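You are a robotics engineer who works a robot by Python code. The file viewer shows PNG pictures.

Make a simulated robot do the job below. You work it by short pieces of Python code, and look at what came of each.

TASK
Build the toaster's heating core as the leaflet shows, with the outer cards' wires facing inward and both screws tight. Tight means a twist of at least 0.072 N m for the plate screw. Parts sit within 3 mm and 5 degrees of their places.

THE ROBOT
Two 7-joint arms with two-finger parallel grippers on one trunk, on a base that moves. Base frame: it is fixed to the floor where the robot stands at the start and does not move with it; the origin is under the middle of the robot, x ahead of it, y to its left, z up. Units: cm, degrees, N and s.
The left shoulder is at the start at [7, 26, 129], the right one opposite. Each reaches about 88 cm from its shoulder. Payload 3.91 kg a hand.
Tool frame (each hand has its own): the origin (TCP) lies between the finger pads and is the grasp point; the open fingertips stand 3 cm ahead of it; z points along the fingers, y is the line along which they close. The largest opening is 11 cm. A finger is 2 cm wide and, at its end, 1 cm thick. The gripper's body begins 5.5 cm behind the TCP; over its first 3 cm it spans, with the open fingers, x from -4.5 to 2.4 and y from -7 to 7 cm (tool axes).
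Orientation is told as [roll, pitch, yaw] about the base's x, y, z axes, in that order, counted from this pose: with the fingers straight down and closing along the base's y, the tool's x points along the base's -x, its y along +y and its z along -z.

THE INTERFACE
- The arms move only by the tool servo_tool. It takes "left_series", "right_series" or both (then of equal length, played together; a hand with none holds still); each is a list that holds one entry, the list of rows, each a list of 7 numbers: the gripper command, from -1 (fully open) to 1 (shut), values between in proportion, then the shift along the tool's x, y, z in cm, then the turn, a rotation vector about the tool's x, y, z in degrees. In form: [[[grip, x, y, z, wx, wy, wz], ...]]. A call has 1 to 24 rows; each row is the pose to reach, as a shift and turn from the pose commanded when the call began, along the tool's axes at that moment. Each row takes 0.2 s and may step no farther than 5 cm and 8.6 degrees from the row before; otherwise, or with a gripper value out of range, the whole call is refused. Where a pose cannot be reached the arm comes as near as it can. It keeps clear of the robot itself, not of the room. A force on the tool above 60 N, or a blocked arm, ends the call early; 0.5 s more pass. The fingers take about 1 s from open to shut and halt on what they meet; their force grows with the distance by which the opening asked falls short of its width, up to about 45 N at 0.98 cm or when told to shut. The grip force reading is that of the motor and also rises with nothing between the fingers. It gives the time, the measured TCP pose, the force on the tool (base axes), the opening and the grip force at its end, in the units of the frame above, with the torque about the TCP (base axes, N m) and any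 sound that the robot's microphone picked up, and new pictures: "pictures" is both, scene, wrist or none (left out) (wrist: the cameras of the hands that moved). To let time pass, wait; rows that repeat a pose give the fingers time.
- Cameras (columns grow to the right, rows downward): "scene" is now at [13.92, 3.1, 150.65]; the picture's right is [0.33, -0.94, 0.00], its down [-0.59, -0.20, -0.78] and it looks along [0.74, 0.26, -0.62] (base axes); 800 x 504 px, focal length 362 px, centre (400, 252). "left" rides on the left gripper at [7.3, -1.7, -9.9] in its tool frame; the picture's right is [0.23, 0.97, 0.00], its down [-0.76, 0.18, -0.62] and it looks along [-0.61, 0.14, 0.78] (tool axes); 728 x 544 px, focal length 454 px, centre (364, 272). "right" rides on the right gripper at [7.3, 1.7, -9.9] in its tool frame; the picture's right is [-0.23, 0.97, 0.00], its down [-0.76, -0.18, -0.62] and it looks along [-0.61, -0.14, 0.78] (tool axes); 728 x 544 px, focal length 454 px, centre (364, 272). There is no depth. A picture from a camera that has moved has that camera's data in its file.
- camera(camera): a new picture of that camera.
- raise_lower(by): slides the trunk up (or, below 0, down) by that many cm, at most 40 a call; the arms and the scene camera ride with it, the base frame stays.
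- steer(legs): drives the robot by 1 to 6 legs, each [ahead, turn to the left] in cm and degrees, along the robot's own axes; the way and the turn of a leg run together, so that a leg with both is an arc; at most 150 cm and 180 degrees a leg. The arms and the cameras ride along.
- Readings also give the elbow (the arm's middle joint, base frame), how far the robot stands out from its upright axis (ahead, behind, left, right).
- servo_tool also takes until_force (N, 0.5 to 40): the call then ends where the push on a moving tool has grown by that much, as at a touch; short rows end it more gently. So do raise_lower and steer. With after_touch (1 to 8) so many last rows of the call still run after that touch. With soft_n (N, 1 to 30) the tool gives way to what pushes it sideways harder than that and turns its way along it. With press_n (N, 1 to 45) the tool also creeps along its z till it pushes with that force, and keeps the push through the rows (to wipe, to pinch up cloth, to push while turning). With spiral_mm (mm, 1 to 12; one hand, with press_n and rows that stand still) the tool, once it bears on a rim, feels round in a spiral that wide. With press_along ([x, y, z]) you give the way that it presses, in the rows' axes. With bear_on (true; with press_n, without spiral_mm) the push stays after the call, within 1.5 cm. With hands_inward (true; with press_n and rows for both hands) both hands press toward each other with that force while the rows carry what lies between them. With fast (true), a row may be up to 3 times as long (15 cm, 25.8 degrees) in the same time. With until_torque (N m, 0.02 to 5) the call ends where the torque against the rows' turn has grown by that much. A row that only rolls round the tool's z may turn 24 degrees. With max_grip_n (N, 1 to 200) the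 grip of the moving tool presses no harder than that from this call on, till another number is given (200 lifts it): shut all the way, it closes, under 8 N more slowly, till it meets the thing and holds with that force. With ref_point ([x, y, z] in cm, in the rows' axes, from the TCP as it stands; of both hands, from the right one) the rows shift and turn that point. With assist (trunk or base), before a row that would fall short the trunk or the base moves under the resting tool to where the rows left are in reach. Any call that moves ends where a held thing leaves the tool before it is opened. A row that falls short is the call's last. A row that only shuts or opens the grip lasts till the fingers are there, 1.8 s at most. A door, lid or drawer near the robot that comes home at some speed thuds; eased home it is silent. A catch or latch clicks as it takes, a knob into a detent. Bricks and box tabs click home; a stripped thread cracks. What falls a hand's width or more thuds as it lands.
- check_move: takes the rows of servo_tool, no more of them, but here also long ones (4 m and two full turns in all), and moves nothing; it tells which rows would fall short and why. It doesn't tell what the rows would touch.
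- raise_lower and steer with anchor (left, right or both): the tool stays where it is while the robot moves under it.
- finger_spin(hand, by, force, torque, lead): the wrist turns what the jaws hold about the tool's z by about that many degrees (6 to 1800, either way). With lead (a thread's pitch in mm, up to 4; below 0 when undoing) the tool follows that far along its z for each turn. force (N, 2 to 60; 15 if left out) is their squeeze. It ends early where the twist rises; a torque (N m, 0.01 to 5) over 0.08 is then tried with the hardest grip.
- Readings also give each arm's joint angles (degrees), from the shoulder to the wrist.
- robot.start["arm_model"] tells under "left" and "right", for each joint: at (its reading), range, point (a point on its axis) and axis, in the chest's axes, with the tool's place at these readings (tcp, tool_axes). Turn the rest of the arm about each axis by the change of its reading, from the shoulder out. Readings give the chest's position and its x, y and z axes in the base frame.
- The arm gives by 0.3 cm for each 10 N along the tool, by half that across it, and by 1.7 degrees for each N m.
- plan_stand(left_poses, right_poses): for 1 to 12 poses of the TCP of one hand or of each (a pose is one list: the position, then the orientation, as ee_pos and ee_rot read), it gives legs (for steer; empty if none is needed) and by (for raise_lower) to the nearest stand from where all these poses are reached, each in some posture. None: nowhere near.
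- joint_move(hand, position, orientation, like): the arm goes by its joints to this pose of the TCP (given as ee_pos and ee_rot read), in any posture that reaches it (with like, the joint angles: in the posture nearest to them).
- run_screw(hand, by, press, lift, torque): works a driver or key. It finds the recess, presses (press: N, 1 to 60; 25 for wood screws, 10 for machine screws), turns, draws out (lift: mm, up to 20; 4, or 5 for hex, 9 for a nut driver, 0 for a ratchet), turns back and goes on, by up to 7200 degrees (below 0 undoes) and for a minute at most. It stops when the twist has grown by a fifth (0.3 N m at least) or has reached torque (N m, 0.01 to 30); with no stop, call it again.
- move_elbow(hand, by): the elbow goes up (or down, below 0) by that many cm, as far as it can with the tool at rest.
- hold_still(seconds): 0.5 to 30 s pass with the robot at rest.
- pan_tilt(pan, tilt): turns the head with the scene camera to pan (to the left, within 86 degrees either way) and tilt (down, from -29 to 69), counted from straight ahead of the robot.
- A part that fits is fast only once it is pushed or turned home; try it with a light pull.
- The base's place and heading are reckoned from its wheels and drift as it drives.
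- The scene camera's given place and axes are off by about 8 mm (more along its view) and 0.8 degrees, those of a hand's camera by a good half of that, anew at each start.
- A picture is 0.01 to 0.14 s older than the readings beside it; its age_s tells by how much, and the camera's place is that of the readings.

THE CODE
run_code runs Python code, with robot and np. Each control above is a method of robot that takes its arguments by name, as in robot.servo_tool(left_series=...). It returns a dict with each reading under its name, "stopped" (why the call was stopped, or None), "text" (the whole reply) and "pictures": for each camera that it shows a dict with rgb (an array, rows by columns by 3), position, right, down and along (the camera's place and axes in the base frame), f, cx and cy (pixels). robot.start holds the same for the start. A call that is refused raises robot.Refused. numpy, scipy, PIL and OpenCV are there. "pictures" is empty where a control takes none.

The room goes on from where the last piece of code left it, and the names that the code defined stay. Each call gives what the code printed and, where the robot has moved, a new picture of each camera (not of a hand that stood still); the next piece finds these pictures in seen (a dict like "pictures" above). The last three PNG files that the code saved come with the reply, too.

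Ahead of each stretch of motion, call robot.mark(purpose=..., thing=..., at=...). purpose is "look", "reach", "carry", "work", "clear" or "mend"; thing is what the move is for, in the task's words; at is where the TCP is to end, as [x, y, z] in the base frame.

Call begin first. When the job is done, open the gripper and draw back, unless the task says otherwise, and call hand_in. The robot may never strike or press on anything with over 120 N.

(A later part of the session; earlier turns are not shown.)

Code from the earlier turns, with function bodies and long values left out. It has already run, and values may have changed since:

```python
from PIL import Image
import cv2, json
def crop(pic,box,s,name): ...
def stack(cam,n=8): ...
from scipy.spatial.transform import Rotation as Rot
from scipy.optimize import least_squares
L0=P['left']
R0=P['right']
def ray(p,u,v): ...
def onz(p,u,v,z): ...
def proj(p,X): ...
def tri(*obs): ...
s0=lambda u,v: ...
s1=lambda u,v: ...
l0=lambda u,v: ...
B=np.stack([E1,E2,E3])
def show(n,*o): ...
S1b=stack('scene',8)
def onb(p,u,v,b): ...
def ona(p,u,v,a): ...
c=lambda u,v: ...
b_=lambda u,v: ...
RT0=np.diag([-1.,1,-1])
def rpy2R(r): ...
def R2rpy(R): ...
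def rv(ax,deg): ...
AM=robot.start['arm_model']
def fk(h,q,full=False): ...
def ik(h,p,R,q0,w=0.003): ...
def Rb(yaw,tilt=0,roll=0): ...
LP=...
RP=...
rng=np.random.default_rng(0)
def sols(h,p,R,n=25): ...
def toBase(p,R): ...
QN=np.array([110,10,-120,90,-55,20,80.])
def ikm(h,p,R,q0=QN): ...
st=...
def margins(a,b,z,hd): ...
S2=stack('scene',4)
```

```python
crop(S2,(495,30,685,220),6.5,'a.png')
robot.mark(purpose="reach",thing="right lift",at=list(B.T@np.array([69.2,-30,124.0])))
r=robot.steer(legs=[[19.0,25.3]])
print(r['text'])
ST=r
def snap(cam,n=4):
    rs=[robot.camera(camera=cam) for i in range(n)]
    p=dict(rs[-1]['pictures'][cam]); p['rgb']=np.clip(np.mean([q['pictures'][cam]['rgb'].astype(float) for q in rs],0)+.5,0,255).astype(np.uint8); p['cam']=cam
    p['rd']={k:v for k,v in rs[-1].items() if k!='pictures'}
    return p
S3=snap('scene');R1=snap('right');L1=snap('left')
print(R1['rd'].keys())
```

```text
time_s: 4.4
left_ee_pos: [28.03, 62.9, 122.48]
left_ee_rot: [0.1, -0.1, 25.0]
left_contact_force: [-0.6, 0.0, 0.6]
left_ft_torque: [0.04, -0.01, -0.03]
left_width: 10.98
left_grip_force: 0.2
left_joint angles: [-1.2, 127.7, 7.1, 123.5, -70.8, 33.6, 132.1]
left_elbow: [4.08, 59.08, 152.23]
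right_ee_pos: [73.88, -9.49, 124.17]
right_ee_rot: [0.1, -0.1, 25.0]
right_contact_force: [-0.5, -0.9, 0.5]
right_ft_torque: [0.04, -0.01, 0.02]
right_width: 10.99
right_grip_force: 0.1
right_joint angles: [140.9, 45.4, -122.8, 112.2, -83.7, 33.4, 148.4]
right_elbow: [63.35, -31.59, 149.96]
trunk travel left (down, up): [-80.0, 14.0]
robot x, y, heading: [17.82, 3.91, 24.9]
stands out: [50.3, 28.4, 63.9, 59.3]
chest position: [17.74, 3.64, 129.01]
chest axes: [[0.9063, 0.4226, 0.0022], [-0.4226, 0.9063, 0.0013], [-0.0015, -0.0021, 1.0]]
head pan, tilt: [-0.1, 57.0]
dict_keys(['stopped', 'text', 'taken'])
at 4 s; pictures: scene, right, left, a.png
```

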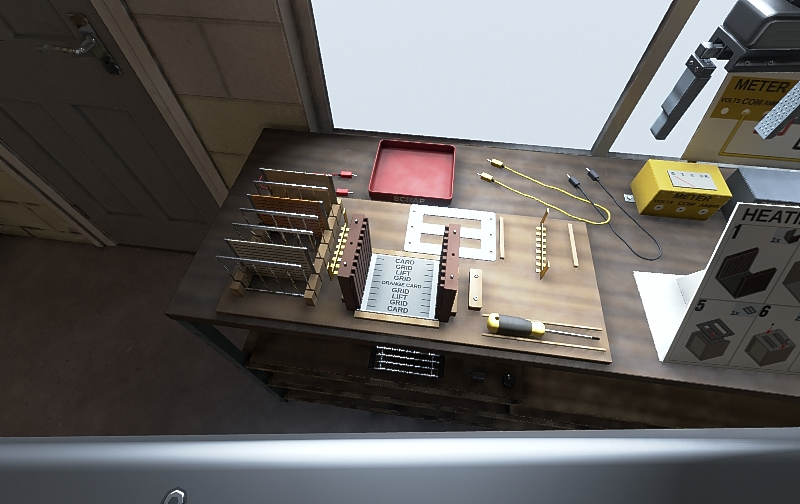

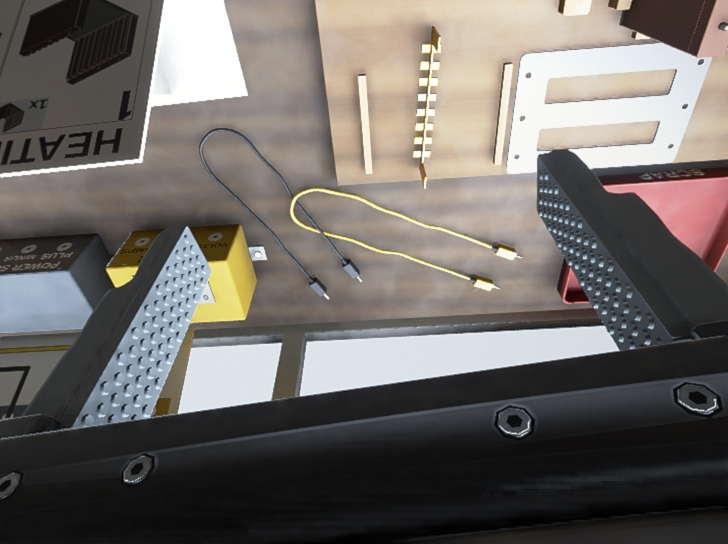

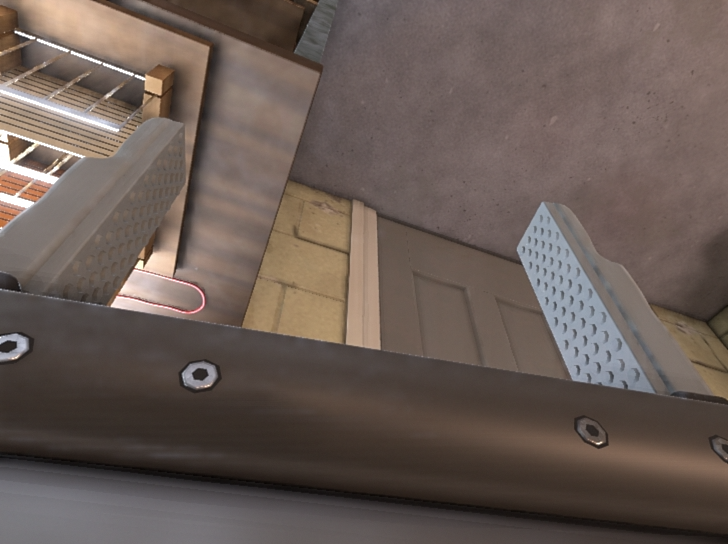

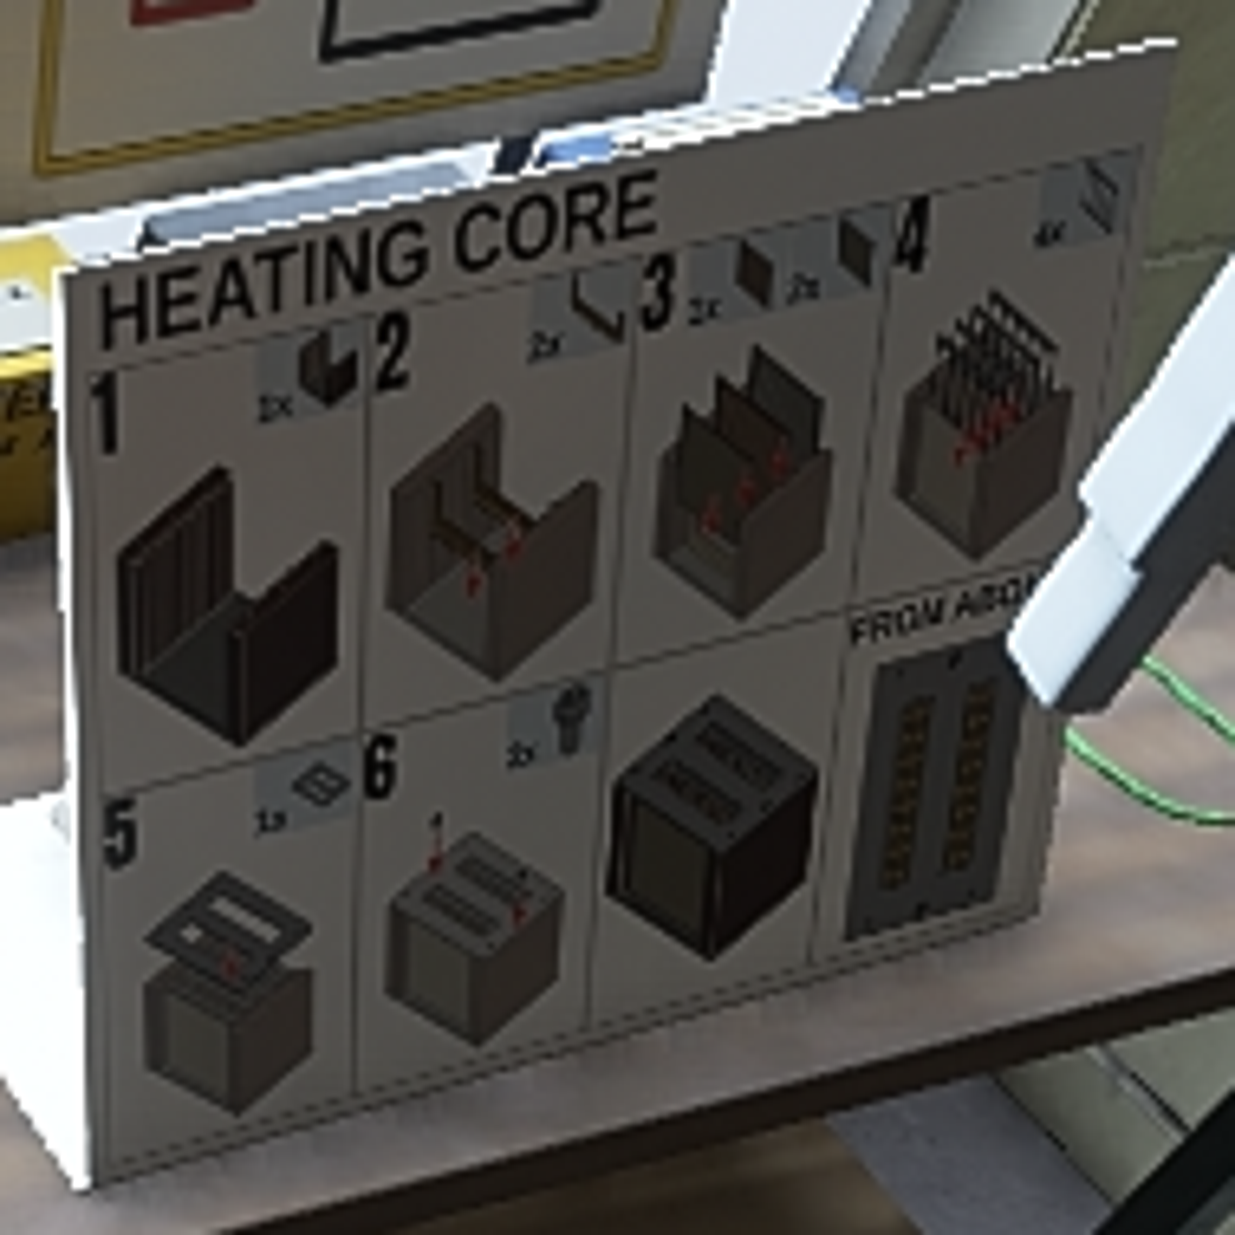

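```python
robot.mark(purpose="reach",thing="right lift",at=[73.9,-9.5,115.2])
r=robot.raise_lower(by=-9)
ST=r
def brief(r,h=None):
    for h in ([h] if h else ['left','right']):
        p=np.array(r[h+'_ee_pos']);R=B@rpy2R(r[h+'_ee_rot'])
        print(h,'board pos',B@p,'rpy',R2rpy(R).round(1),'F',B@np.array(r[h+'_contact_force']),'T',B@np.array(r[h+'_ft_torque']),'w',r[h+'_width'],'gf',r[h+'_grip_force'],'q',r[h+'_joint angles'])
    print(' t',r['time_s'],'stopped',r['stopped'],'chest',r['chest position'],r['chest axes'][2],[ (k,v) for k,v in r.items() if 'sound' in k or 'heard' in k])
brief(r)
def snap(cam,n=4):
    rs=[robot.camera(camera=cam) for i in range(n)]
    p=dict(rs[-1]['pictures'][cam]); p['rgb']=np.clip(np.mean([q['pictures'][cam]['rgb'].astype(float) for q in rs],0)+.5,0,255).astype(np.uint8); p['cam']=cam
    p['st']={k:v for k,v in ST.items() if k not in('pictures','text')}
    return p
S4=snap('scene',6);R2=snap('right');L2=snap('left')
crop(S4,(170,150,660,390),3.2,'a.png')
crop(R2,(300,0,728,200),3.6,'b.png')
print(R2['position'],R1['position'])
```

```text
left board pos [ 45.323  52.168 113.46 ] rpy [0. 0. 8.] F [-0.082  0.757 -0.1  ] T [-0.013  0.025 -0.02 ] w 10.98 gf 0.1 q [-1.2, 127.9, 7.2, 123.3, -70.9, 33.8, 132.0]
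right board pos [ 68.148 -30.508 115.22 ] rpy [0. 0. 8.] F [-0.383  0.117 -0.3  ] T [ 0.019 -0.006 -0.02 ] w 10.99 gf 0.1 q [141.1, 45.4, -122.8, 112.1, -83.7, 33.6, 148.4]
 t 6.1 stopped None chest [17.87, 3.98, 119.98] [-0.0004, -0.0002, 1.0] []
[ 66.63 -10.97 124.92] [ 66.58 -11.07 134.05]
at 6 s; pictures: scene, right, left, a.png, b.png
```

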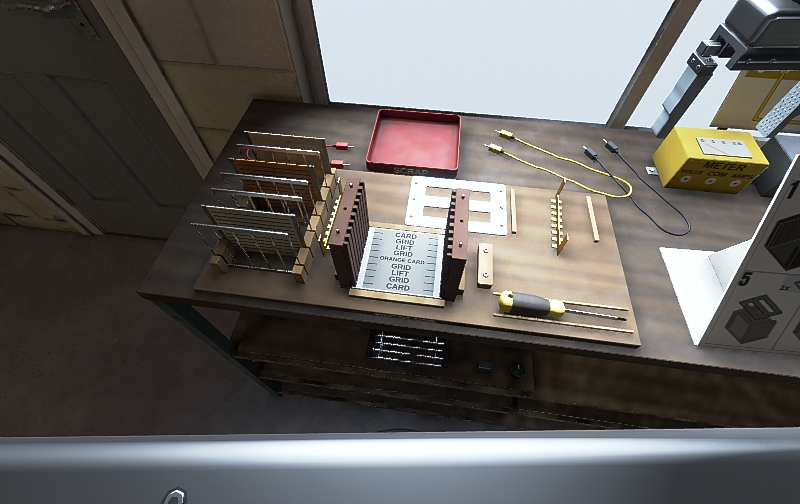

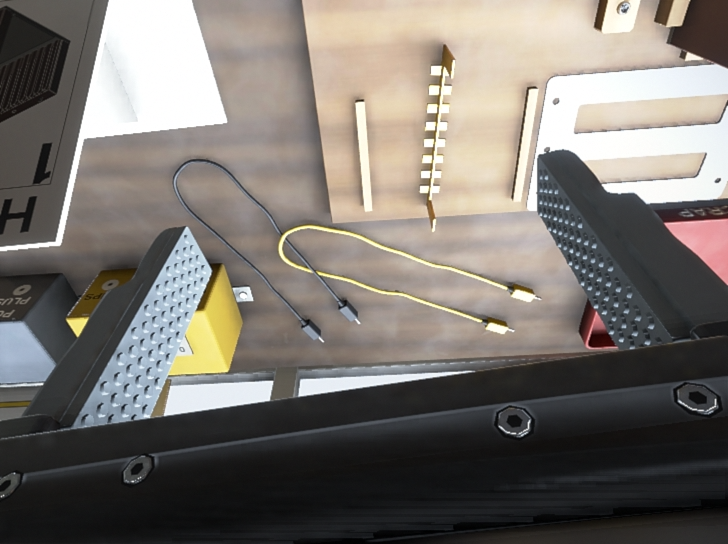

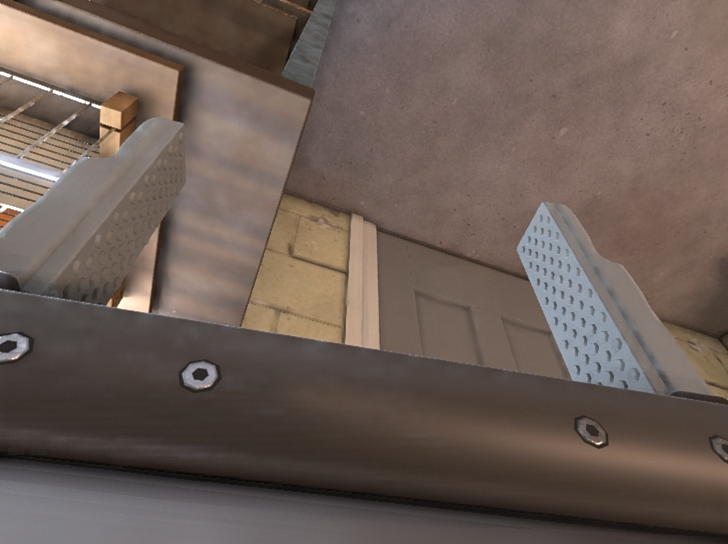

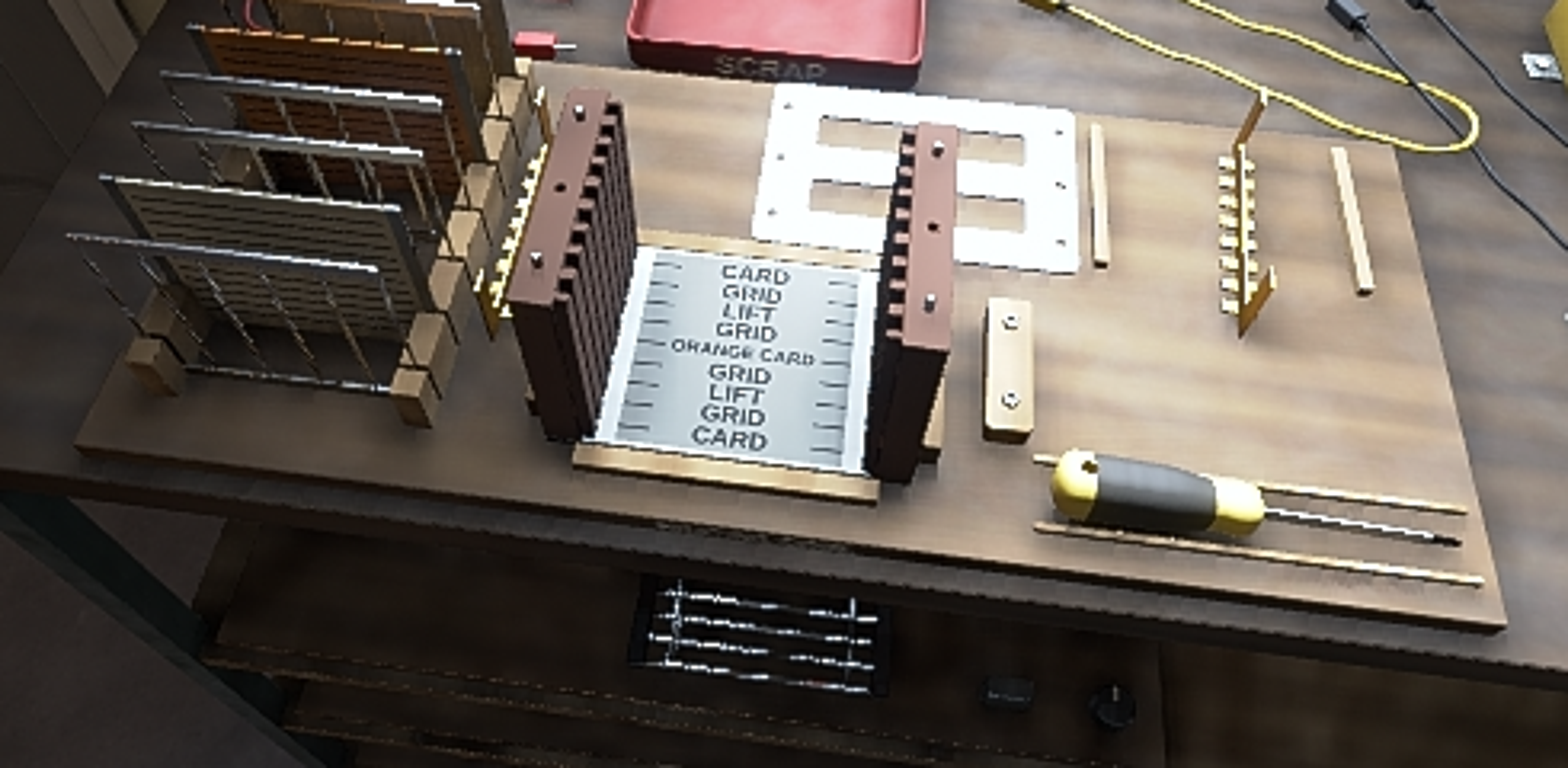

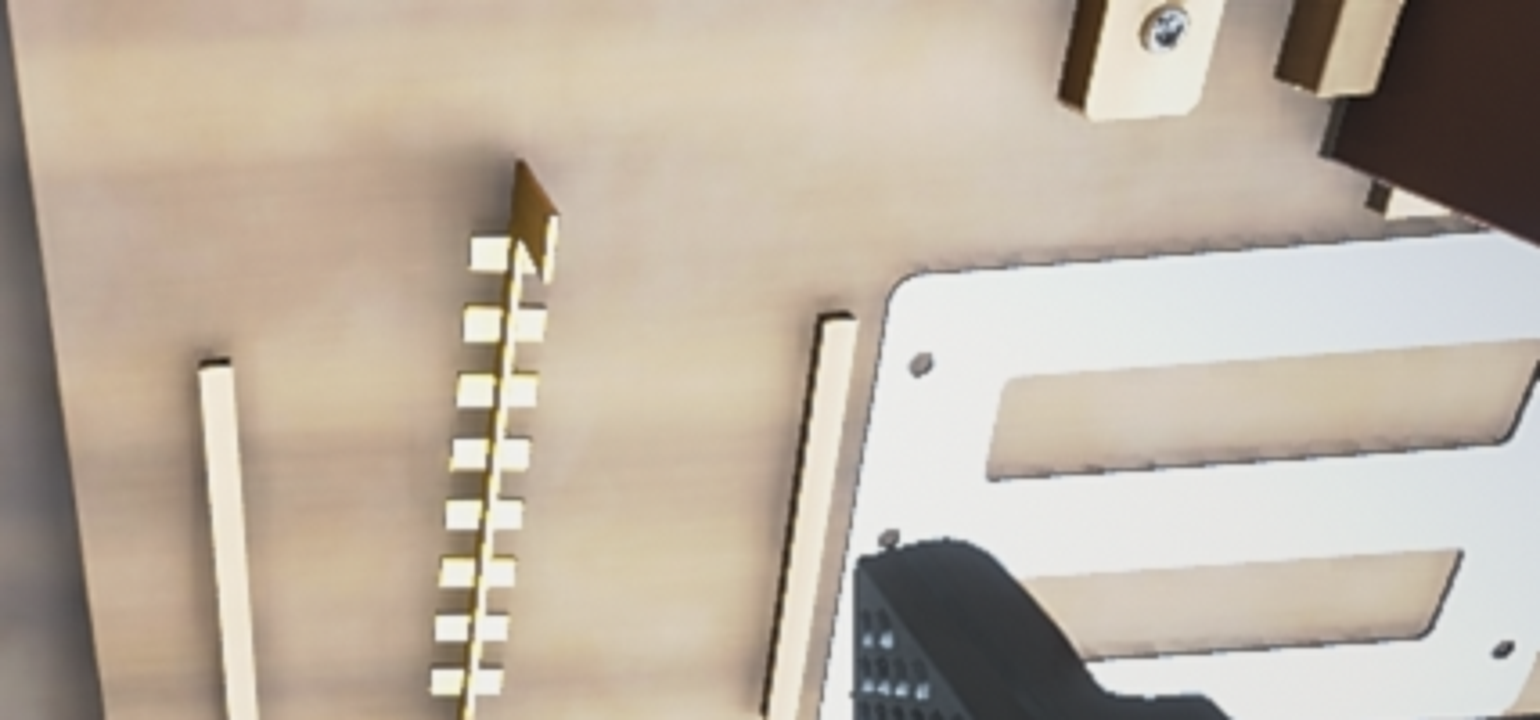

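```python
def camR(p): 
    M=np.stack([p['right'],p['down'],p['along']],1); U,_,Vt=np.linalg.svd(M); return U@Vt
MOUNT={}
for h,pp in (('left',[L0,L2]),('right',[R0,R2])):
    for p,s in zip(pp,[robot.start,ST]):
        Rt=rpy2R(s[h+'_ee_rot']);t=np.array(s[h+'_ee_pos'])
        MOUNT[h]=(Rt.T@camR(p),Rt.T@(p['position']-t)); print(h,MOUNT[h][1],MOUNT[h][0].T.ravel())
def projT(h,X,M=None):
    Rm,tm=M or MOUNT[h]; d=(np.array(X,float)-tm)@Rm; return np.stack([364+453.8*d[...,0]/d[...,2],272+453.8*d[...,1]/d[...,2]],-1)
for h in MOUNT:
    print(h,projT(h,[[x,y,3] for y in (-5.49,5.49) for x in (1,-1)]).round(1).tolist())
from PIL import ImageDraw
def tiles(items,name,s=8,half=30,cols=4,gamma=1):
    # items: (pic,u,v); crop centred on pixel coordinate, ticks every 5 px
    W=2*half*s;rows=(len(items)+cols-1)//cols;out=Image.new('RGB',(W*min(cols,len(items)),W*rows))
    for i,(p,u,v) in enumerate(items):
        u=int(round(u));v=int(round(v))
        a=(255*(p['rgb']/255.)**gamma).astype(np.uint8)
        im=Image.fromarray(a).crop((u-half,v-half,u+half,v+half)).resize((W,W),Image.BICUBIC)
        out.paste(im,((i%cols)*W,(i//cols)*W))
    out.save(name)
tiles([(R2,195,250),(R2,545,183),(L2,178,152),(L2,535,227)],'a.png',s=9,half=40,cols=2,gamma=0.7)
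```

```text
left [ 7.394 -1.653 -9.757] [ 0.229  0.974  0.001 -0.759  0.179 -0.626 -0.609  0.142  0.78 ]
left [ 7.361 -1.897 -9.75 ] [ 0.228  0.974 -0.    -0.761  0.178 -0.623 -0.607  0.142  0.782]
right [ 7.31   1.723 -9.973] [-0.227  0.974 -0.002 -0.761 -0.179 -0.623 -0.607 -0.14   0.782]
right [ 7.488  1.594 -9.7  ] [-0.226  0.974 -0.002 -0.761 -0.178 -0.624 -0.608 -0.14   0.781]
left [[195.3, 144.5], [195.1, 202.7], [539.0, 217.5], [512.9, 264.6]]
right [[197.6, 219.0], [222.9, 265.9], [542.7, 146.4], [541.8, 204.4]]
at 6 s; pictures: a.png
```

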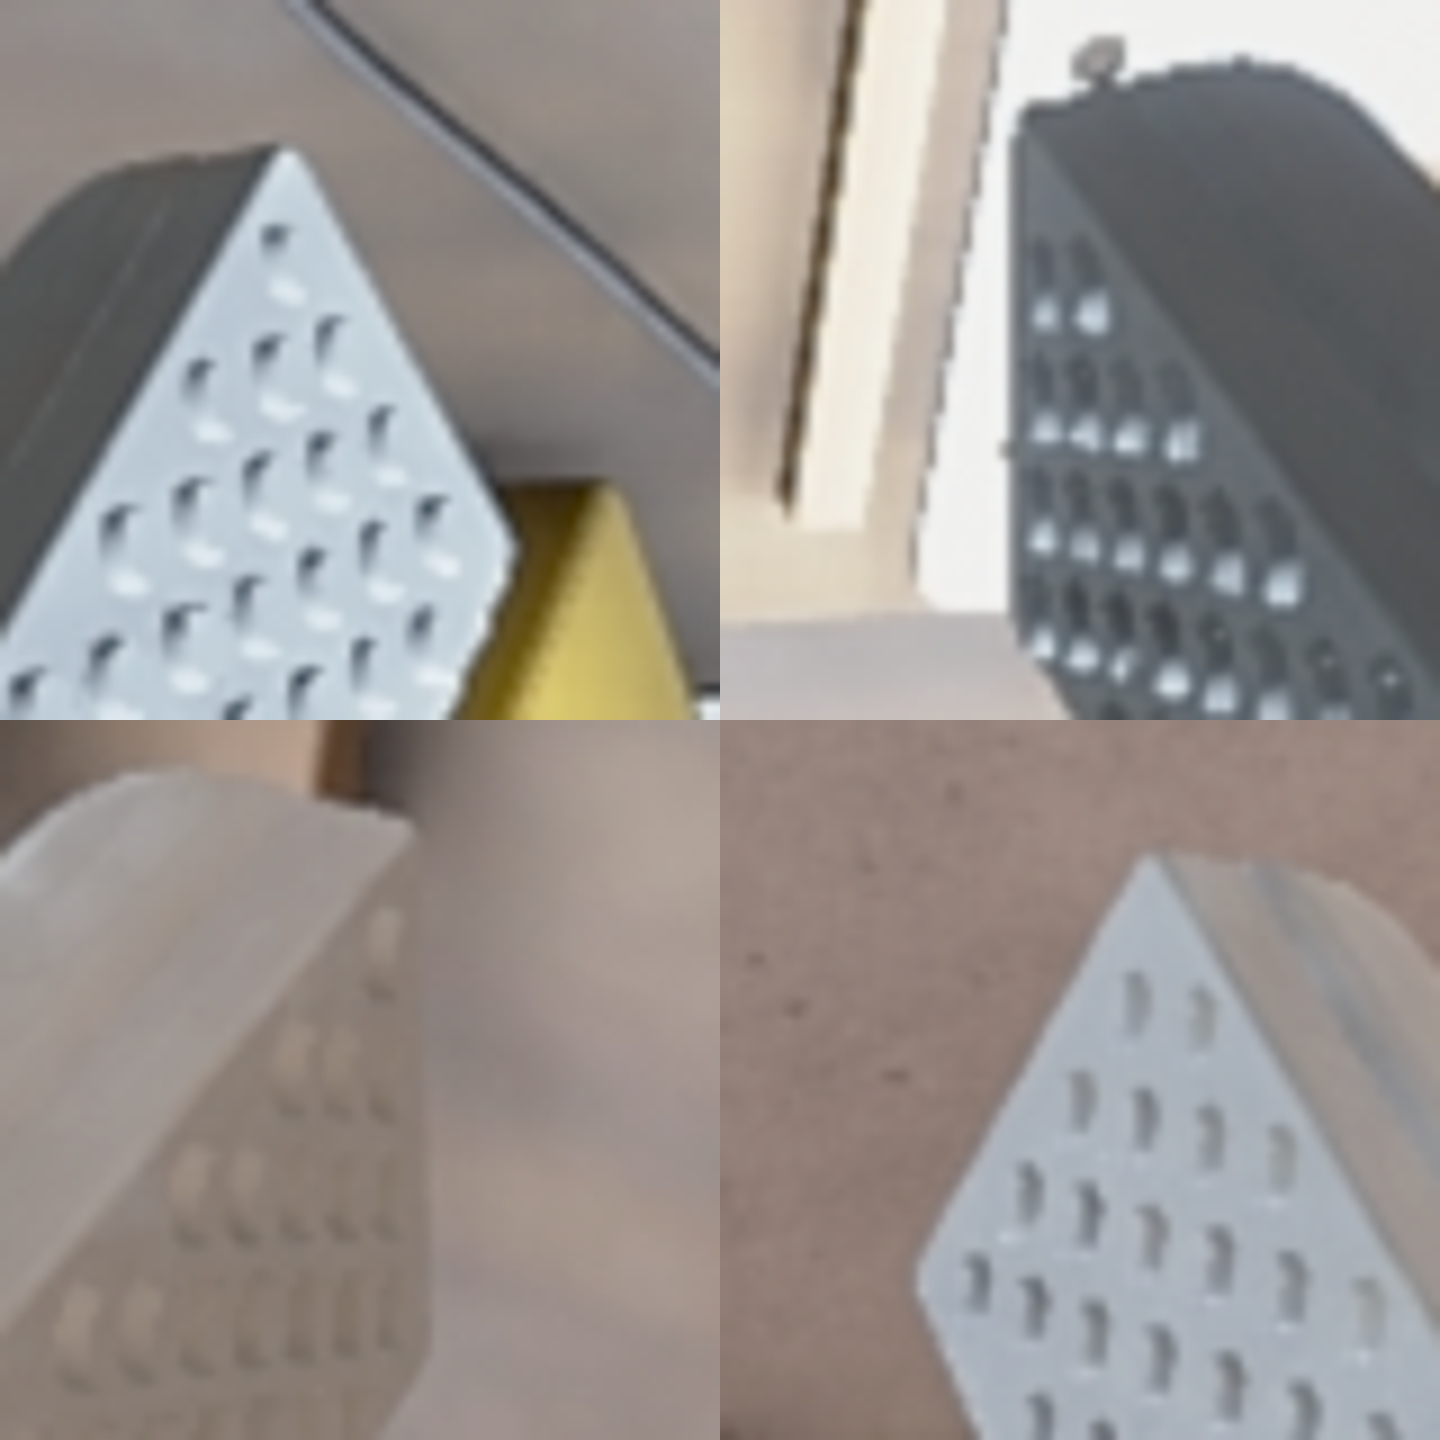

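```python
def overlay(p,box,s,name,segs=(),pts=(),gamma=1,pf=None):
    pf=pf or (lambda X:proj(p,X))
    a=(255*(p['rgb']/255.)**gamma).astype(np.uint8)
    im=Image.fromarray(a).crop(box); im=im.resize((int(im.width*s),int(im.height*s)),Image.BICUBIC); d=ImageDraw.Draw(im)
    f=lambda X:tuple(((pf(np.array(X,float))-np.array(box[:2]))*s).tolist())
    for sg in segs:
        col=sg[2] if len(sg)>2 else (0,255,0); d.line([f(sg[0]),f(sg[1])],fill=col,width=1)
    for X in pts:
        u,v=f(X); d.ellipse([u-3,v-3,u+3,v+3],outline=(255,0,0))
    im.save(name)
def boxsegs(lo,hi,F=lambda X:X,col=(0,255,0)):
    out=[]
    for i in range(8):
        c=[(lo,hi)[(i>>k)&1][k] for k in range(3)]
        for k in range(3):
            if not (i>>k)&1:
                d=list(c);d[k]=hi[k];out.append((F(np.array(c,float)),F(np.array(d,float)),col))
    return out
t=np.array([45.39,-35.76,124.04]);F=lambda X:t+RT0@X
Rm,tm=MOUNT['right'];tm=np.array([7.3,1.7,-9.9])
segs=boxsegs([-1,-6.5,-5],[1,-5.5,3],F)+boxsegs([-1,5.5,-5],[1,6.5,3],F)+boxsegs([-2,-6,-7.5],[2,6,-5.5],F,(255,255,0))+boxsegs([-1.5,-1.5,-2.5],[1.5,1.5,0],lambda X:F(tm+Rm@X),(255,0,255))
overlay(S1b,(510,40,720,250),6,'a.png',segs,gamma=0.6)
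```

```text
at 6 s; pictures: a.png
```

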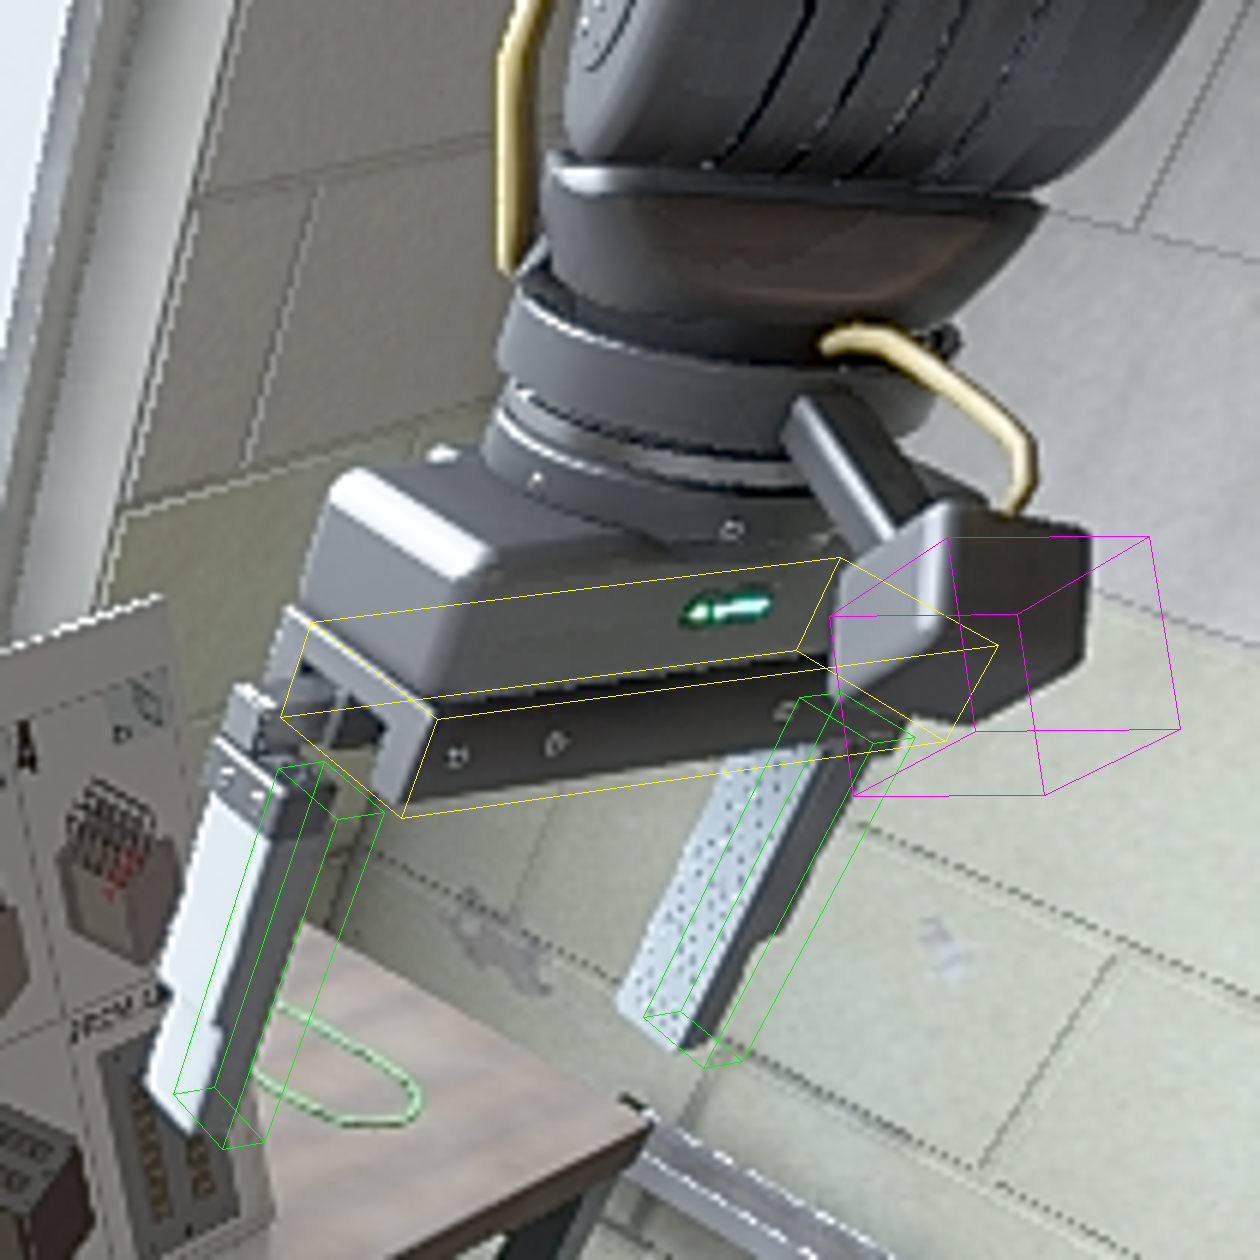

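```python
def ortho(M):
    U,_,Vt=np.linalg.svd(M); return U@Vt
MN={'right':(ortho(np.array([[-0.2272,0.9738,0],[-0.7612,-0.1776,-0.6237],[-0.6074,-0.1417,0.7817]]).T),np.array([7.3,1.7,-9.9])),
    'left':(ortho(np.array([[0.2272,0.9738,0],[-0.7612,0.1776,-0.6237],[-0.6074,0.1417,0.7817]]).T),np.array([7.3,-1.7,-9.9]))}
def meas(r,h): return B@np.array(r[h+'_ee_pos']),B@rpy2R(r[h+'_ee_rot'])
PICS={}
def reg(name,p):
    Rc=B@camR(p);tc=B@np.array(p['position'])
    if p['cam']=='scene': p['T']=(tc,Rc)
    else:
        Rm,tm=MN[p['cam']];Rt=Rc@Rm.T;t=tc-Rt@tm;p['Tc']=(t,Rt)
        t2,R2_=meas(p['st'],p['cam']);p['Tm']=(t2,R2_)
        p['T']=((t+t2)/2,ortho(Rt+R2_))
    p['name']=name;PICS[name]=p;return p
for n,p in dict(S4=S4,R2=R2,L2=L2).items(): reg(n,p)
FING=[('right',(1,-1),10.99,186.8,225.9),('right',(-1,-1),10.99,212.6,270.8),('right',(1,1),10.99,537.4,155.0),('right',(-1,1),10.99,537.2,213.0),
      ('left',(1,-1),10.98,184.4,123.3),('left',(-1,-1),10.98,186.0,182.9),('left',(1,1),10.98,543,201.4),('left',(-1,1),10.98,516.6,249.2)]
PRI={};VAL={}
def par(n,v,s):
    v=np.atleast_1d(np.array(v,float));PRI[n]=(v,np.ones(len(v))*np.array(s,float))
    if n not in VAL or len(VAL[n])!=len(v): VAL[n]=v.copy()
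for c_ in ('left','right'): par('d'+c_,np.zeros(6),[.4,.4,.4,.4,.4,.4])
par('dscene',np.zeros(6),[.6,.6,1.0,.7,.7,.7]);par('fing',[1,3,0],[.06,.06,.03])
def rvd(w):
    w=np.radians(w);a=np.sqrt(w@w)
    K=np.array([[0,-w[2],w[1]],[w[2],0,-w[0]],[-w[1],w[0],0]])
    return np.eye(3)+K if a<1e-9 else np.eye(3)+np.sin(a)/a*K+(1-np.cos(a))/a**2*K@K
def mount(h,V=VAL):
    Rm,tm=MN[h];d=V['d'+h];return Rm@rvd(d[3:]),tm+Rm@d[:3]
def toolpose(p,V=VAL):
    t,R=p['T'];e=V.get('e'+p['name'])
    return (t,R) if e is None else (t+e[:3],rvd(e[3:])@R)
def campose(p,V=VAL):
    t,R=toolpose(p,V)
    if p['cam']=='scene': d=V['dscene'];return t+R@d[:3],R@rvd(d[3:])
    Rm,tm=mount(p['cam'],V);return t+R@tm,R@Rm
def pj(p,X,V=VAL,cp=None):
    t,R=cp or campose(p,V);d=(np.array(X,float)-t)@R
    return np.stack([p['cx']+p['f']*d[...,0]/d[...,2],p['cy']+p['f']*d[...,1]/d[...,2]],-1)
def ry(p,u,v):
    t,R=campose(p);d=R@np.array([(u-p['cx'])/p['f'],(v-p['cy'])/p['f'],1]);return t,d/np.linalg.norm(d)
def hit(p,u,v,k,val):
    o,d=ry(p,u,v);return o+d*(val-o[k])/d[k]
def tr(*obs):
    A=np.zeros((3,3));b=np.zeros(3)
    for p,u,v in obs:
        o,d=ry(p,u,v);M=np.eye(3)-np.outer(d,d);A+=M;b+=M@o
    X=np.linalg.solve(A,b);return X,[(pj(p,X)-[u,v]).round(1).tolist() for p,u,v in obs]
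OBS=[] # (pic name, label, fn(V)->X, u, v, sigma)
EXTRA=[]
def ob(p,fn,u,v,s=0.7,label=None):
    if isinstance(fn,str):
        label=fn
        if fn not in PRI: par(fn,hit(p,u,v,2,86),30)
        fn=(lambda n:lambda V:V[n])(fn)
    if 'e'+p['name'] not in PRI: par('e'+p['name'],np.zeros(6),[.06,.06,.06,.06,.06,.06])
    OBS.append((p['name'],label,fn,u,v,s))
def solve(verbose=True,free=None):
    names=[n for n in PRI if free is None or n in free];idx=np.cumsum([0]+[len(PRI[n][0]) for n in names])
    def unpack(x):
        V=dict(VAL);V.update({n:x[idx[i]:idx[i+1]] for i,n in enumerate(names)});return V
    def f(x):
        V=unpack(x);out=[(V[n]-PRI[n][0])/PRI[n][1] for n in names]
        cps={}
        for pn,l,fn,u,v,s in OBS:
            if pn not in cps: cps[pn]=campose(PICS[pn],V)
            out.append((pj(PICS[pn],fn(V),V,cps[pn])-[u,v])/s)
        mt={h:mount(h,V) for h in MN}
        for h,(sx,sy),w,u,v in FING:
            out.append((projT(h,[sx*V['fing'][0],sy*(w/2+V['fing'][2]),V['fing'][1]],mt[h])-[u,v])/0.8)
        for e in EXTRA: out.append(np.atleast_1d(e(V)))
        return np.concatenate(out)
    s=least_squares(f,np.concatenate([VAL[n] for n in names]),method='lm');VAL.update(unpack(s.x))
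    global SD
    C=np.sqrt(np.diag(np.linalg.inv(s.jac.T@s.jac)));SD={n:C[idx[i]:idx[i+1]] for i,n in enumerate(names)}
    if verbose:
        print('cost',round(2*s.cost,1),'dof',len(s.fun)-len(s.x))
        for pn,l,fn,u,v,sg in OBS:
            e=pj(PICS[pn],fn(VAL))-[u,v]
            if np.abs(e).max()>2*sg: print('  res',pn,l,e.round(1))
def pv(*ns):
    for n in ns: print(n,VAL[n],'+-',SD.get(n,np.zeros(1)).round(2))
solve();pv('dleft','dright','fing')
for h,(sx,sy),w,u,v in FING: print(h,projT(h,[sx*VAL['fing'][0],sy*(w/2+VAL['fing'][2]),VAL['fing'][1]],mount(h))-[u,v])
r2=lambda u,v:(R2,300+u/3.6,v/3.6); s4=lambda u,v:(S4,170+u/3.2,150+v/3.2)
print(tr(r2(520,159),s4(1241,338)),tr(r2(555,213),s4(1274,283)),tr((R2,433.5,231),s4(1264,90)),tr(r2(921,364),s4(1060,242)),tr(r2(1165,27),s4(1011,321)))
print(hit(*r2(520,159),2,82.5),hit(R2,429,205,2,82.5))
```

```text
cost 10.6 dof 16
dleft [-0.057  0.269  0.562 -0.177 -0.1   -0.064] +- [0.11 0.1  0.09 0.37 0.36 0.15]
dright [ 0.164 -0.467  0.259  0.064 -0.031 -0.481] +- [0.11 0.1  0.09 0.37 0.37 0.14]
fing [0.968 2.983 0.013] +- [0.01 0.06 0.03]
right [ 0.236 -0.234]
right [-0.202  0.629]
right [0.211 0.51 ]
right [-0.257 -0.953]
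left [ 0.42  -0.257]
left [-0.306  0.398]
left [-0.065 -0.295]
left [-0.108  0.226]
(array([ 69.972, -23.711,  82.545]), [[2.1, 2.6], [0.9, 1.2]]) (array([ 69.983, -23.615,  87.836]), [[3.2, 4.1], [1.4, 1.9]]) (array([ 85.933, -25.012,  86.729]), [[0.8, 1.4], [0.3, 0.7]]) (array([ 75.613, -13.456,  82.41 ]), [[1.6, 2.4], [0.6, 1.2]]) (array([ 68.117, -10.213,  84.26 ]), [[1.9, 2.9], [0.7, 1.3]])
[ 69.765 -23.886  82.5  ] [ 85.268 -25.091  82.5  ]
at 6 s; pictures: none, as the robot has not moved
```

```python
from scipy.spatial.transform import Slerp
CMD={h:PICS[n]['T'] for h,n in (('left','L2'),('right','R2'))}
GR={'left':-1.0,'right':-1.0}
LOG=[]
def w2g(w): return float(np.clip(1-2*w/11.0,-1,1))
def mkpath(p0,R0_,wps,v=18.,w=35.,blend=2.0,n=None,tmin=0.6):
    # wps: list of (p,R); rounded corners, eased ends; returns poses per 0.2 s row
    ps=[np.array(p0,float)]+[np.array(x[0],float) for x in wps];Rs=[R0_]+[x[1] for x in wps]
    d=[max(np.linalg.norm(ps[i+1]-ps[i])/v,np.degrees(Rot.from_matrix(Rs[i+1]@Rs[i].T).magnitude())/w,1e-4) for i in range(len(wps))]
    T=np.r_[0,np.cumsum(d)];sl=Slerp(T,Rot.from_matrix(np.array(Rs)));ps=np.array(ps)
    lin=lambda t:np.array([np.interp(t,T,ps[:,k]) for k in range(3)])
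    def pos(t):
        for i in range(1,len(T)-1):
            b=min(blend/v,d[i-1]/2,d[i]/2)
            if b>0 and abs(t-T[i])<b:
                s=(t-T[i]+b)/(2*b);return (1-s)**2*lin(T[i]-b)+2*s*(1-s)*ps[i]+s*s*lin(T[i]+b)
        return lin(t)
    ta=min(0.5,T[-1]);Tt=max(T[-1]+ta,tmin);N=n or int(np.ceil(Tt/0.2-1e-6));fa=min(0.5,ta/Tt if Tt>1.0 else 0.5)
    def ease(x):
        vm=1/(1-fa)
        return vm*x*x/(2*fa) if x<fa else (1-vm*(1-x)**2/(2*fa) if x>1-fa else vm*(x-fa/2))
    return [(pos(t),sl(min(t,T[-1])).as_matrix()) for t in [ease((i+1)/N)*T[-1] for i in range(N)]]
def torows(h,poses,g):
    p0,R0_=CMD[h];gs=g if isinstance(g,(list,np.ndarray)) else [g]*len(poses)
    return [[float(gg)]+[float(x) for x in R0_.T@(p-p0)]+[float(x) for x in np.degrees(Rot.from_matrix(R0_.T@R).as_rotvec())] for (p,R),gg in zip(poses,gs)]
def play(h,poses,g=None,quiet=False,**kw):
    global ST
    if g is None: g=GR[h]
    gs=list(g) if isinstance(g,(list,np.ndarray)) else [g]*len(poses)
    for i in range(0,len(poses),24):
        ch=poses[i:i+24];r=robot.servo_tool(**{h+'_series':[torows(h,ch,gs[i:i+24])]},**kw);ST=r;GR[h]=gs[i:i+24][-1]
        m=meas(r,h)
        if r['stopped'] or any(k in kw for k in('press_n','soft_n')): CMD[h]=m
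        else: CMD[h]=ch[-1];LOG.append((h,CMD[h],m,r[h+'_joint angles'],r['chest position']))
        if r['stopped']: break
    if not quiet:
        brief(r,h);print('  meas-cmd',m[0]-poses[-1][0],np.degrees(Rot.from_matrix(m[1]@poses[-1][1].T).as_rotvec()))
        extra=[l for l in r['text'].split('\n') if not l.startswith(('left_','right_','time_s','trunk','robot x','stands','chest','head'))]
        if extra: print('  ',extra)
    return r
def go(h,wps,width=None,v=18.,w=35.,blend=2.0,hold=0,n=None,**kw):
    poses=mkpath(*CMD[h],wps,v,w,blend,n);poses+= [poses[-1]]*hold
    return play(h,poses,None if width is None else w2g(width),**kw)
def chk(h,wps):
    r=robot.check_move(**{h+'_series':[torows(h,wps,GR[h])]});print(r['text'])
def mark(purpose,thing,p): robot.mark(purpose=purpose,thing=thing,at=[round(float(x),1) for x in B.T@np.array(p,float)])
def tcp(tip,R): return np.array(tip,float)-3*R[:,2]
def shot(h,name,n=4):
    p=reg(name,snap(h,n));globals()[name]=p
    if h!='scene':
        p['Tcmd']=CMD[h];print(name,'cam-cmd',p['Tc'][0]-CMD[h][0],np.degrees(Rot.from_matrix(p['Tc'][1]@CMD[h][1].T).as_rotvec()),'tcp-cmd',p['Tm'][0]-CMD[h][0])
    return p
Rg=Rb(-4.4,8);pg=tcp([77.3,-24.47,89.5],Rg)
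mark('reach','right lift',pg)
go('right',[(pg,Rg)],width=3.0)
shot('right','R3');
```

```text
right board pos [ 77.745 -24.532  92.3  ] rpy [ 0.   7.9 -4.2] F [0.021 0.412 0.4  ] T [ 0.029 -0.009  0.   ] w 3.0 gf 0.0 q [106.2, 31.4, -125.9, 85.9, -67.1, 22.9, 154.9]
 t 8.6 stopped None chest [17.91, 3.97, 120.12] [0.0, 0.0002, 1.0] []
  meas-cmd [ 0.028 -0.03  -0.171] [-0.007 -0.1    0.2  ]
   ["right joints allow a turn about the tool's z of: [20.0, -330.0]"]
R3 cam-cmd [-0.027 -0.009 -0.126] [ 0.033 -0.054  0.26 ] tcp-cmd [ 0.028 -0.03  -0.171]
at 9 s; pictures: scene, right
```

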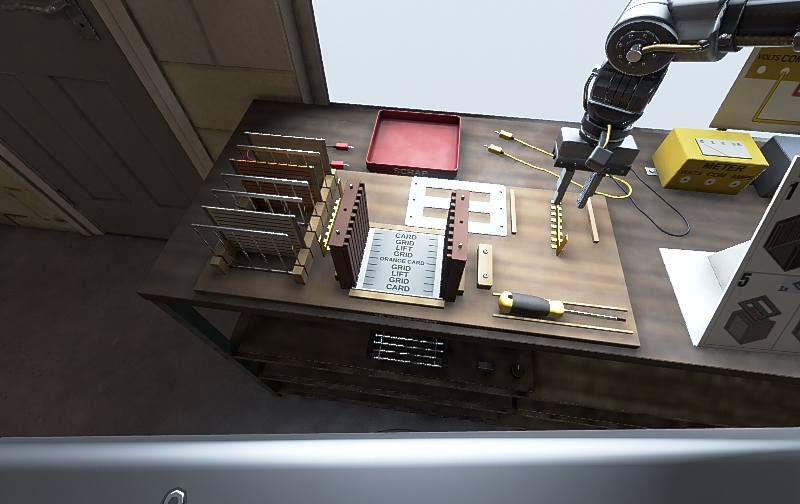

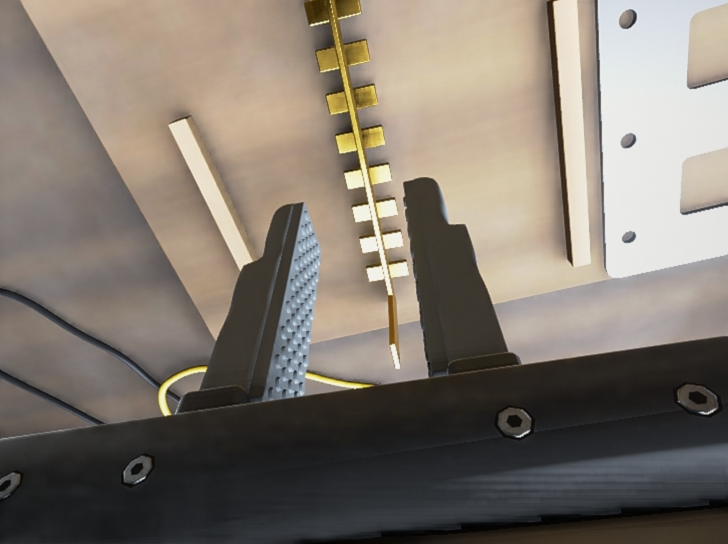

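```python
crop(R3,(280,0,460,200),7,'a.png')
crop(R3,(280,170,460,380),6,'b.png')
crop(R2,(395,35,485,240),7,'c.png')
def blob(p,u,v,r=14,dark=True,ch=2):
    u0,v0=int(u-r),int(v-r);a=p['rgb'][max(v0,0):v0+2*r+1,u0:u0+2*r+1,ch].astype(float);v0=max(v0,0)
    if not dark:a=255-a
    bg=np.percentile(a,75);fg=np.percentile(a,3)
    w=np.clip((bg-a)/(bg-fg)*2.5-0.6,0,1)
    n,lab=cv2.connectedComponents((w>0.2).astype(np.uint8));k=lab[int(v-v0),int(u-u0)]
    w=w*(cv2.dilate((lab==k).astype(np.uint8),np.ones((3,3)))>0)
    yy,xx=np.mgrid[:a.shape[0],:a.shape[1]];return (round(u0+.5+(w*xx).sum()/w.sum(),2),round(v0+.5+(w*yy).sum()/w.sum(),2)),round(w.sum(),1)
for uv in ((628,18),(628,140),(628,237)): print(blob(R3,*uv))
for uv in ((556,101),(717,180)): print(blob(R2,*uv,r=6))
```

```text
((np.float64(628.28), np.float64(19.43)), np.float64(252.1))
((np.float64(628.61), np.float64(140.91)), np.float64(170.5))
((np.float64(629.1), np.float64(237.37)), np.float64(126.1))
((np.float64(556.09), np.float64(101.34)), np.float64(34.8))
((np.float64(717.98), np.float64(180.53)), np.float64(23.9))
at 9 s; pictures: a.png, b.png, c.png
```

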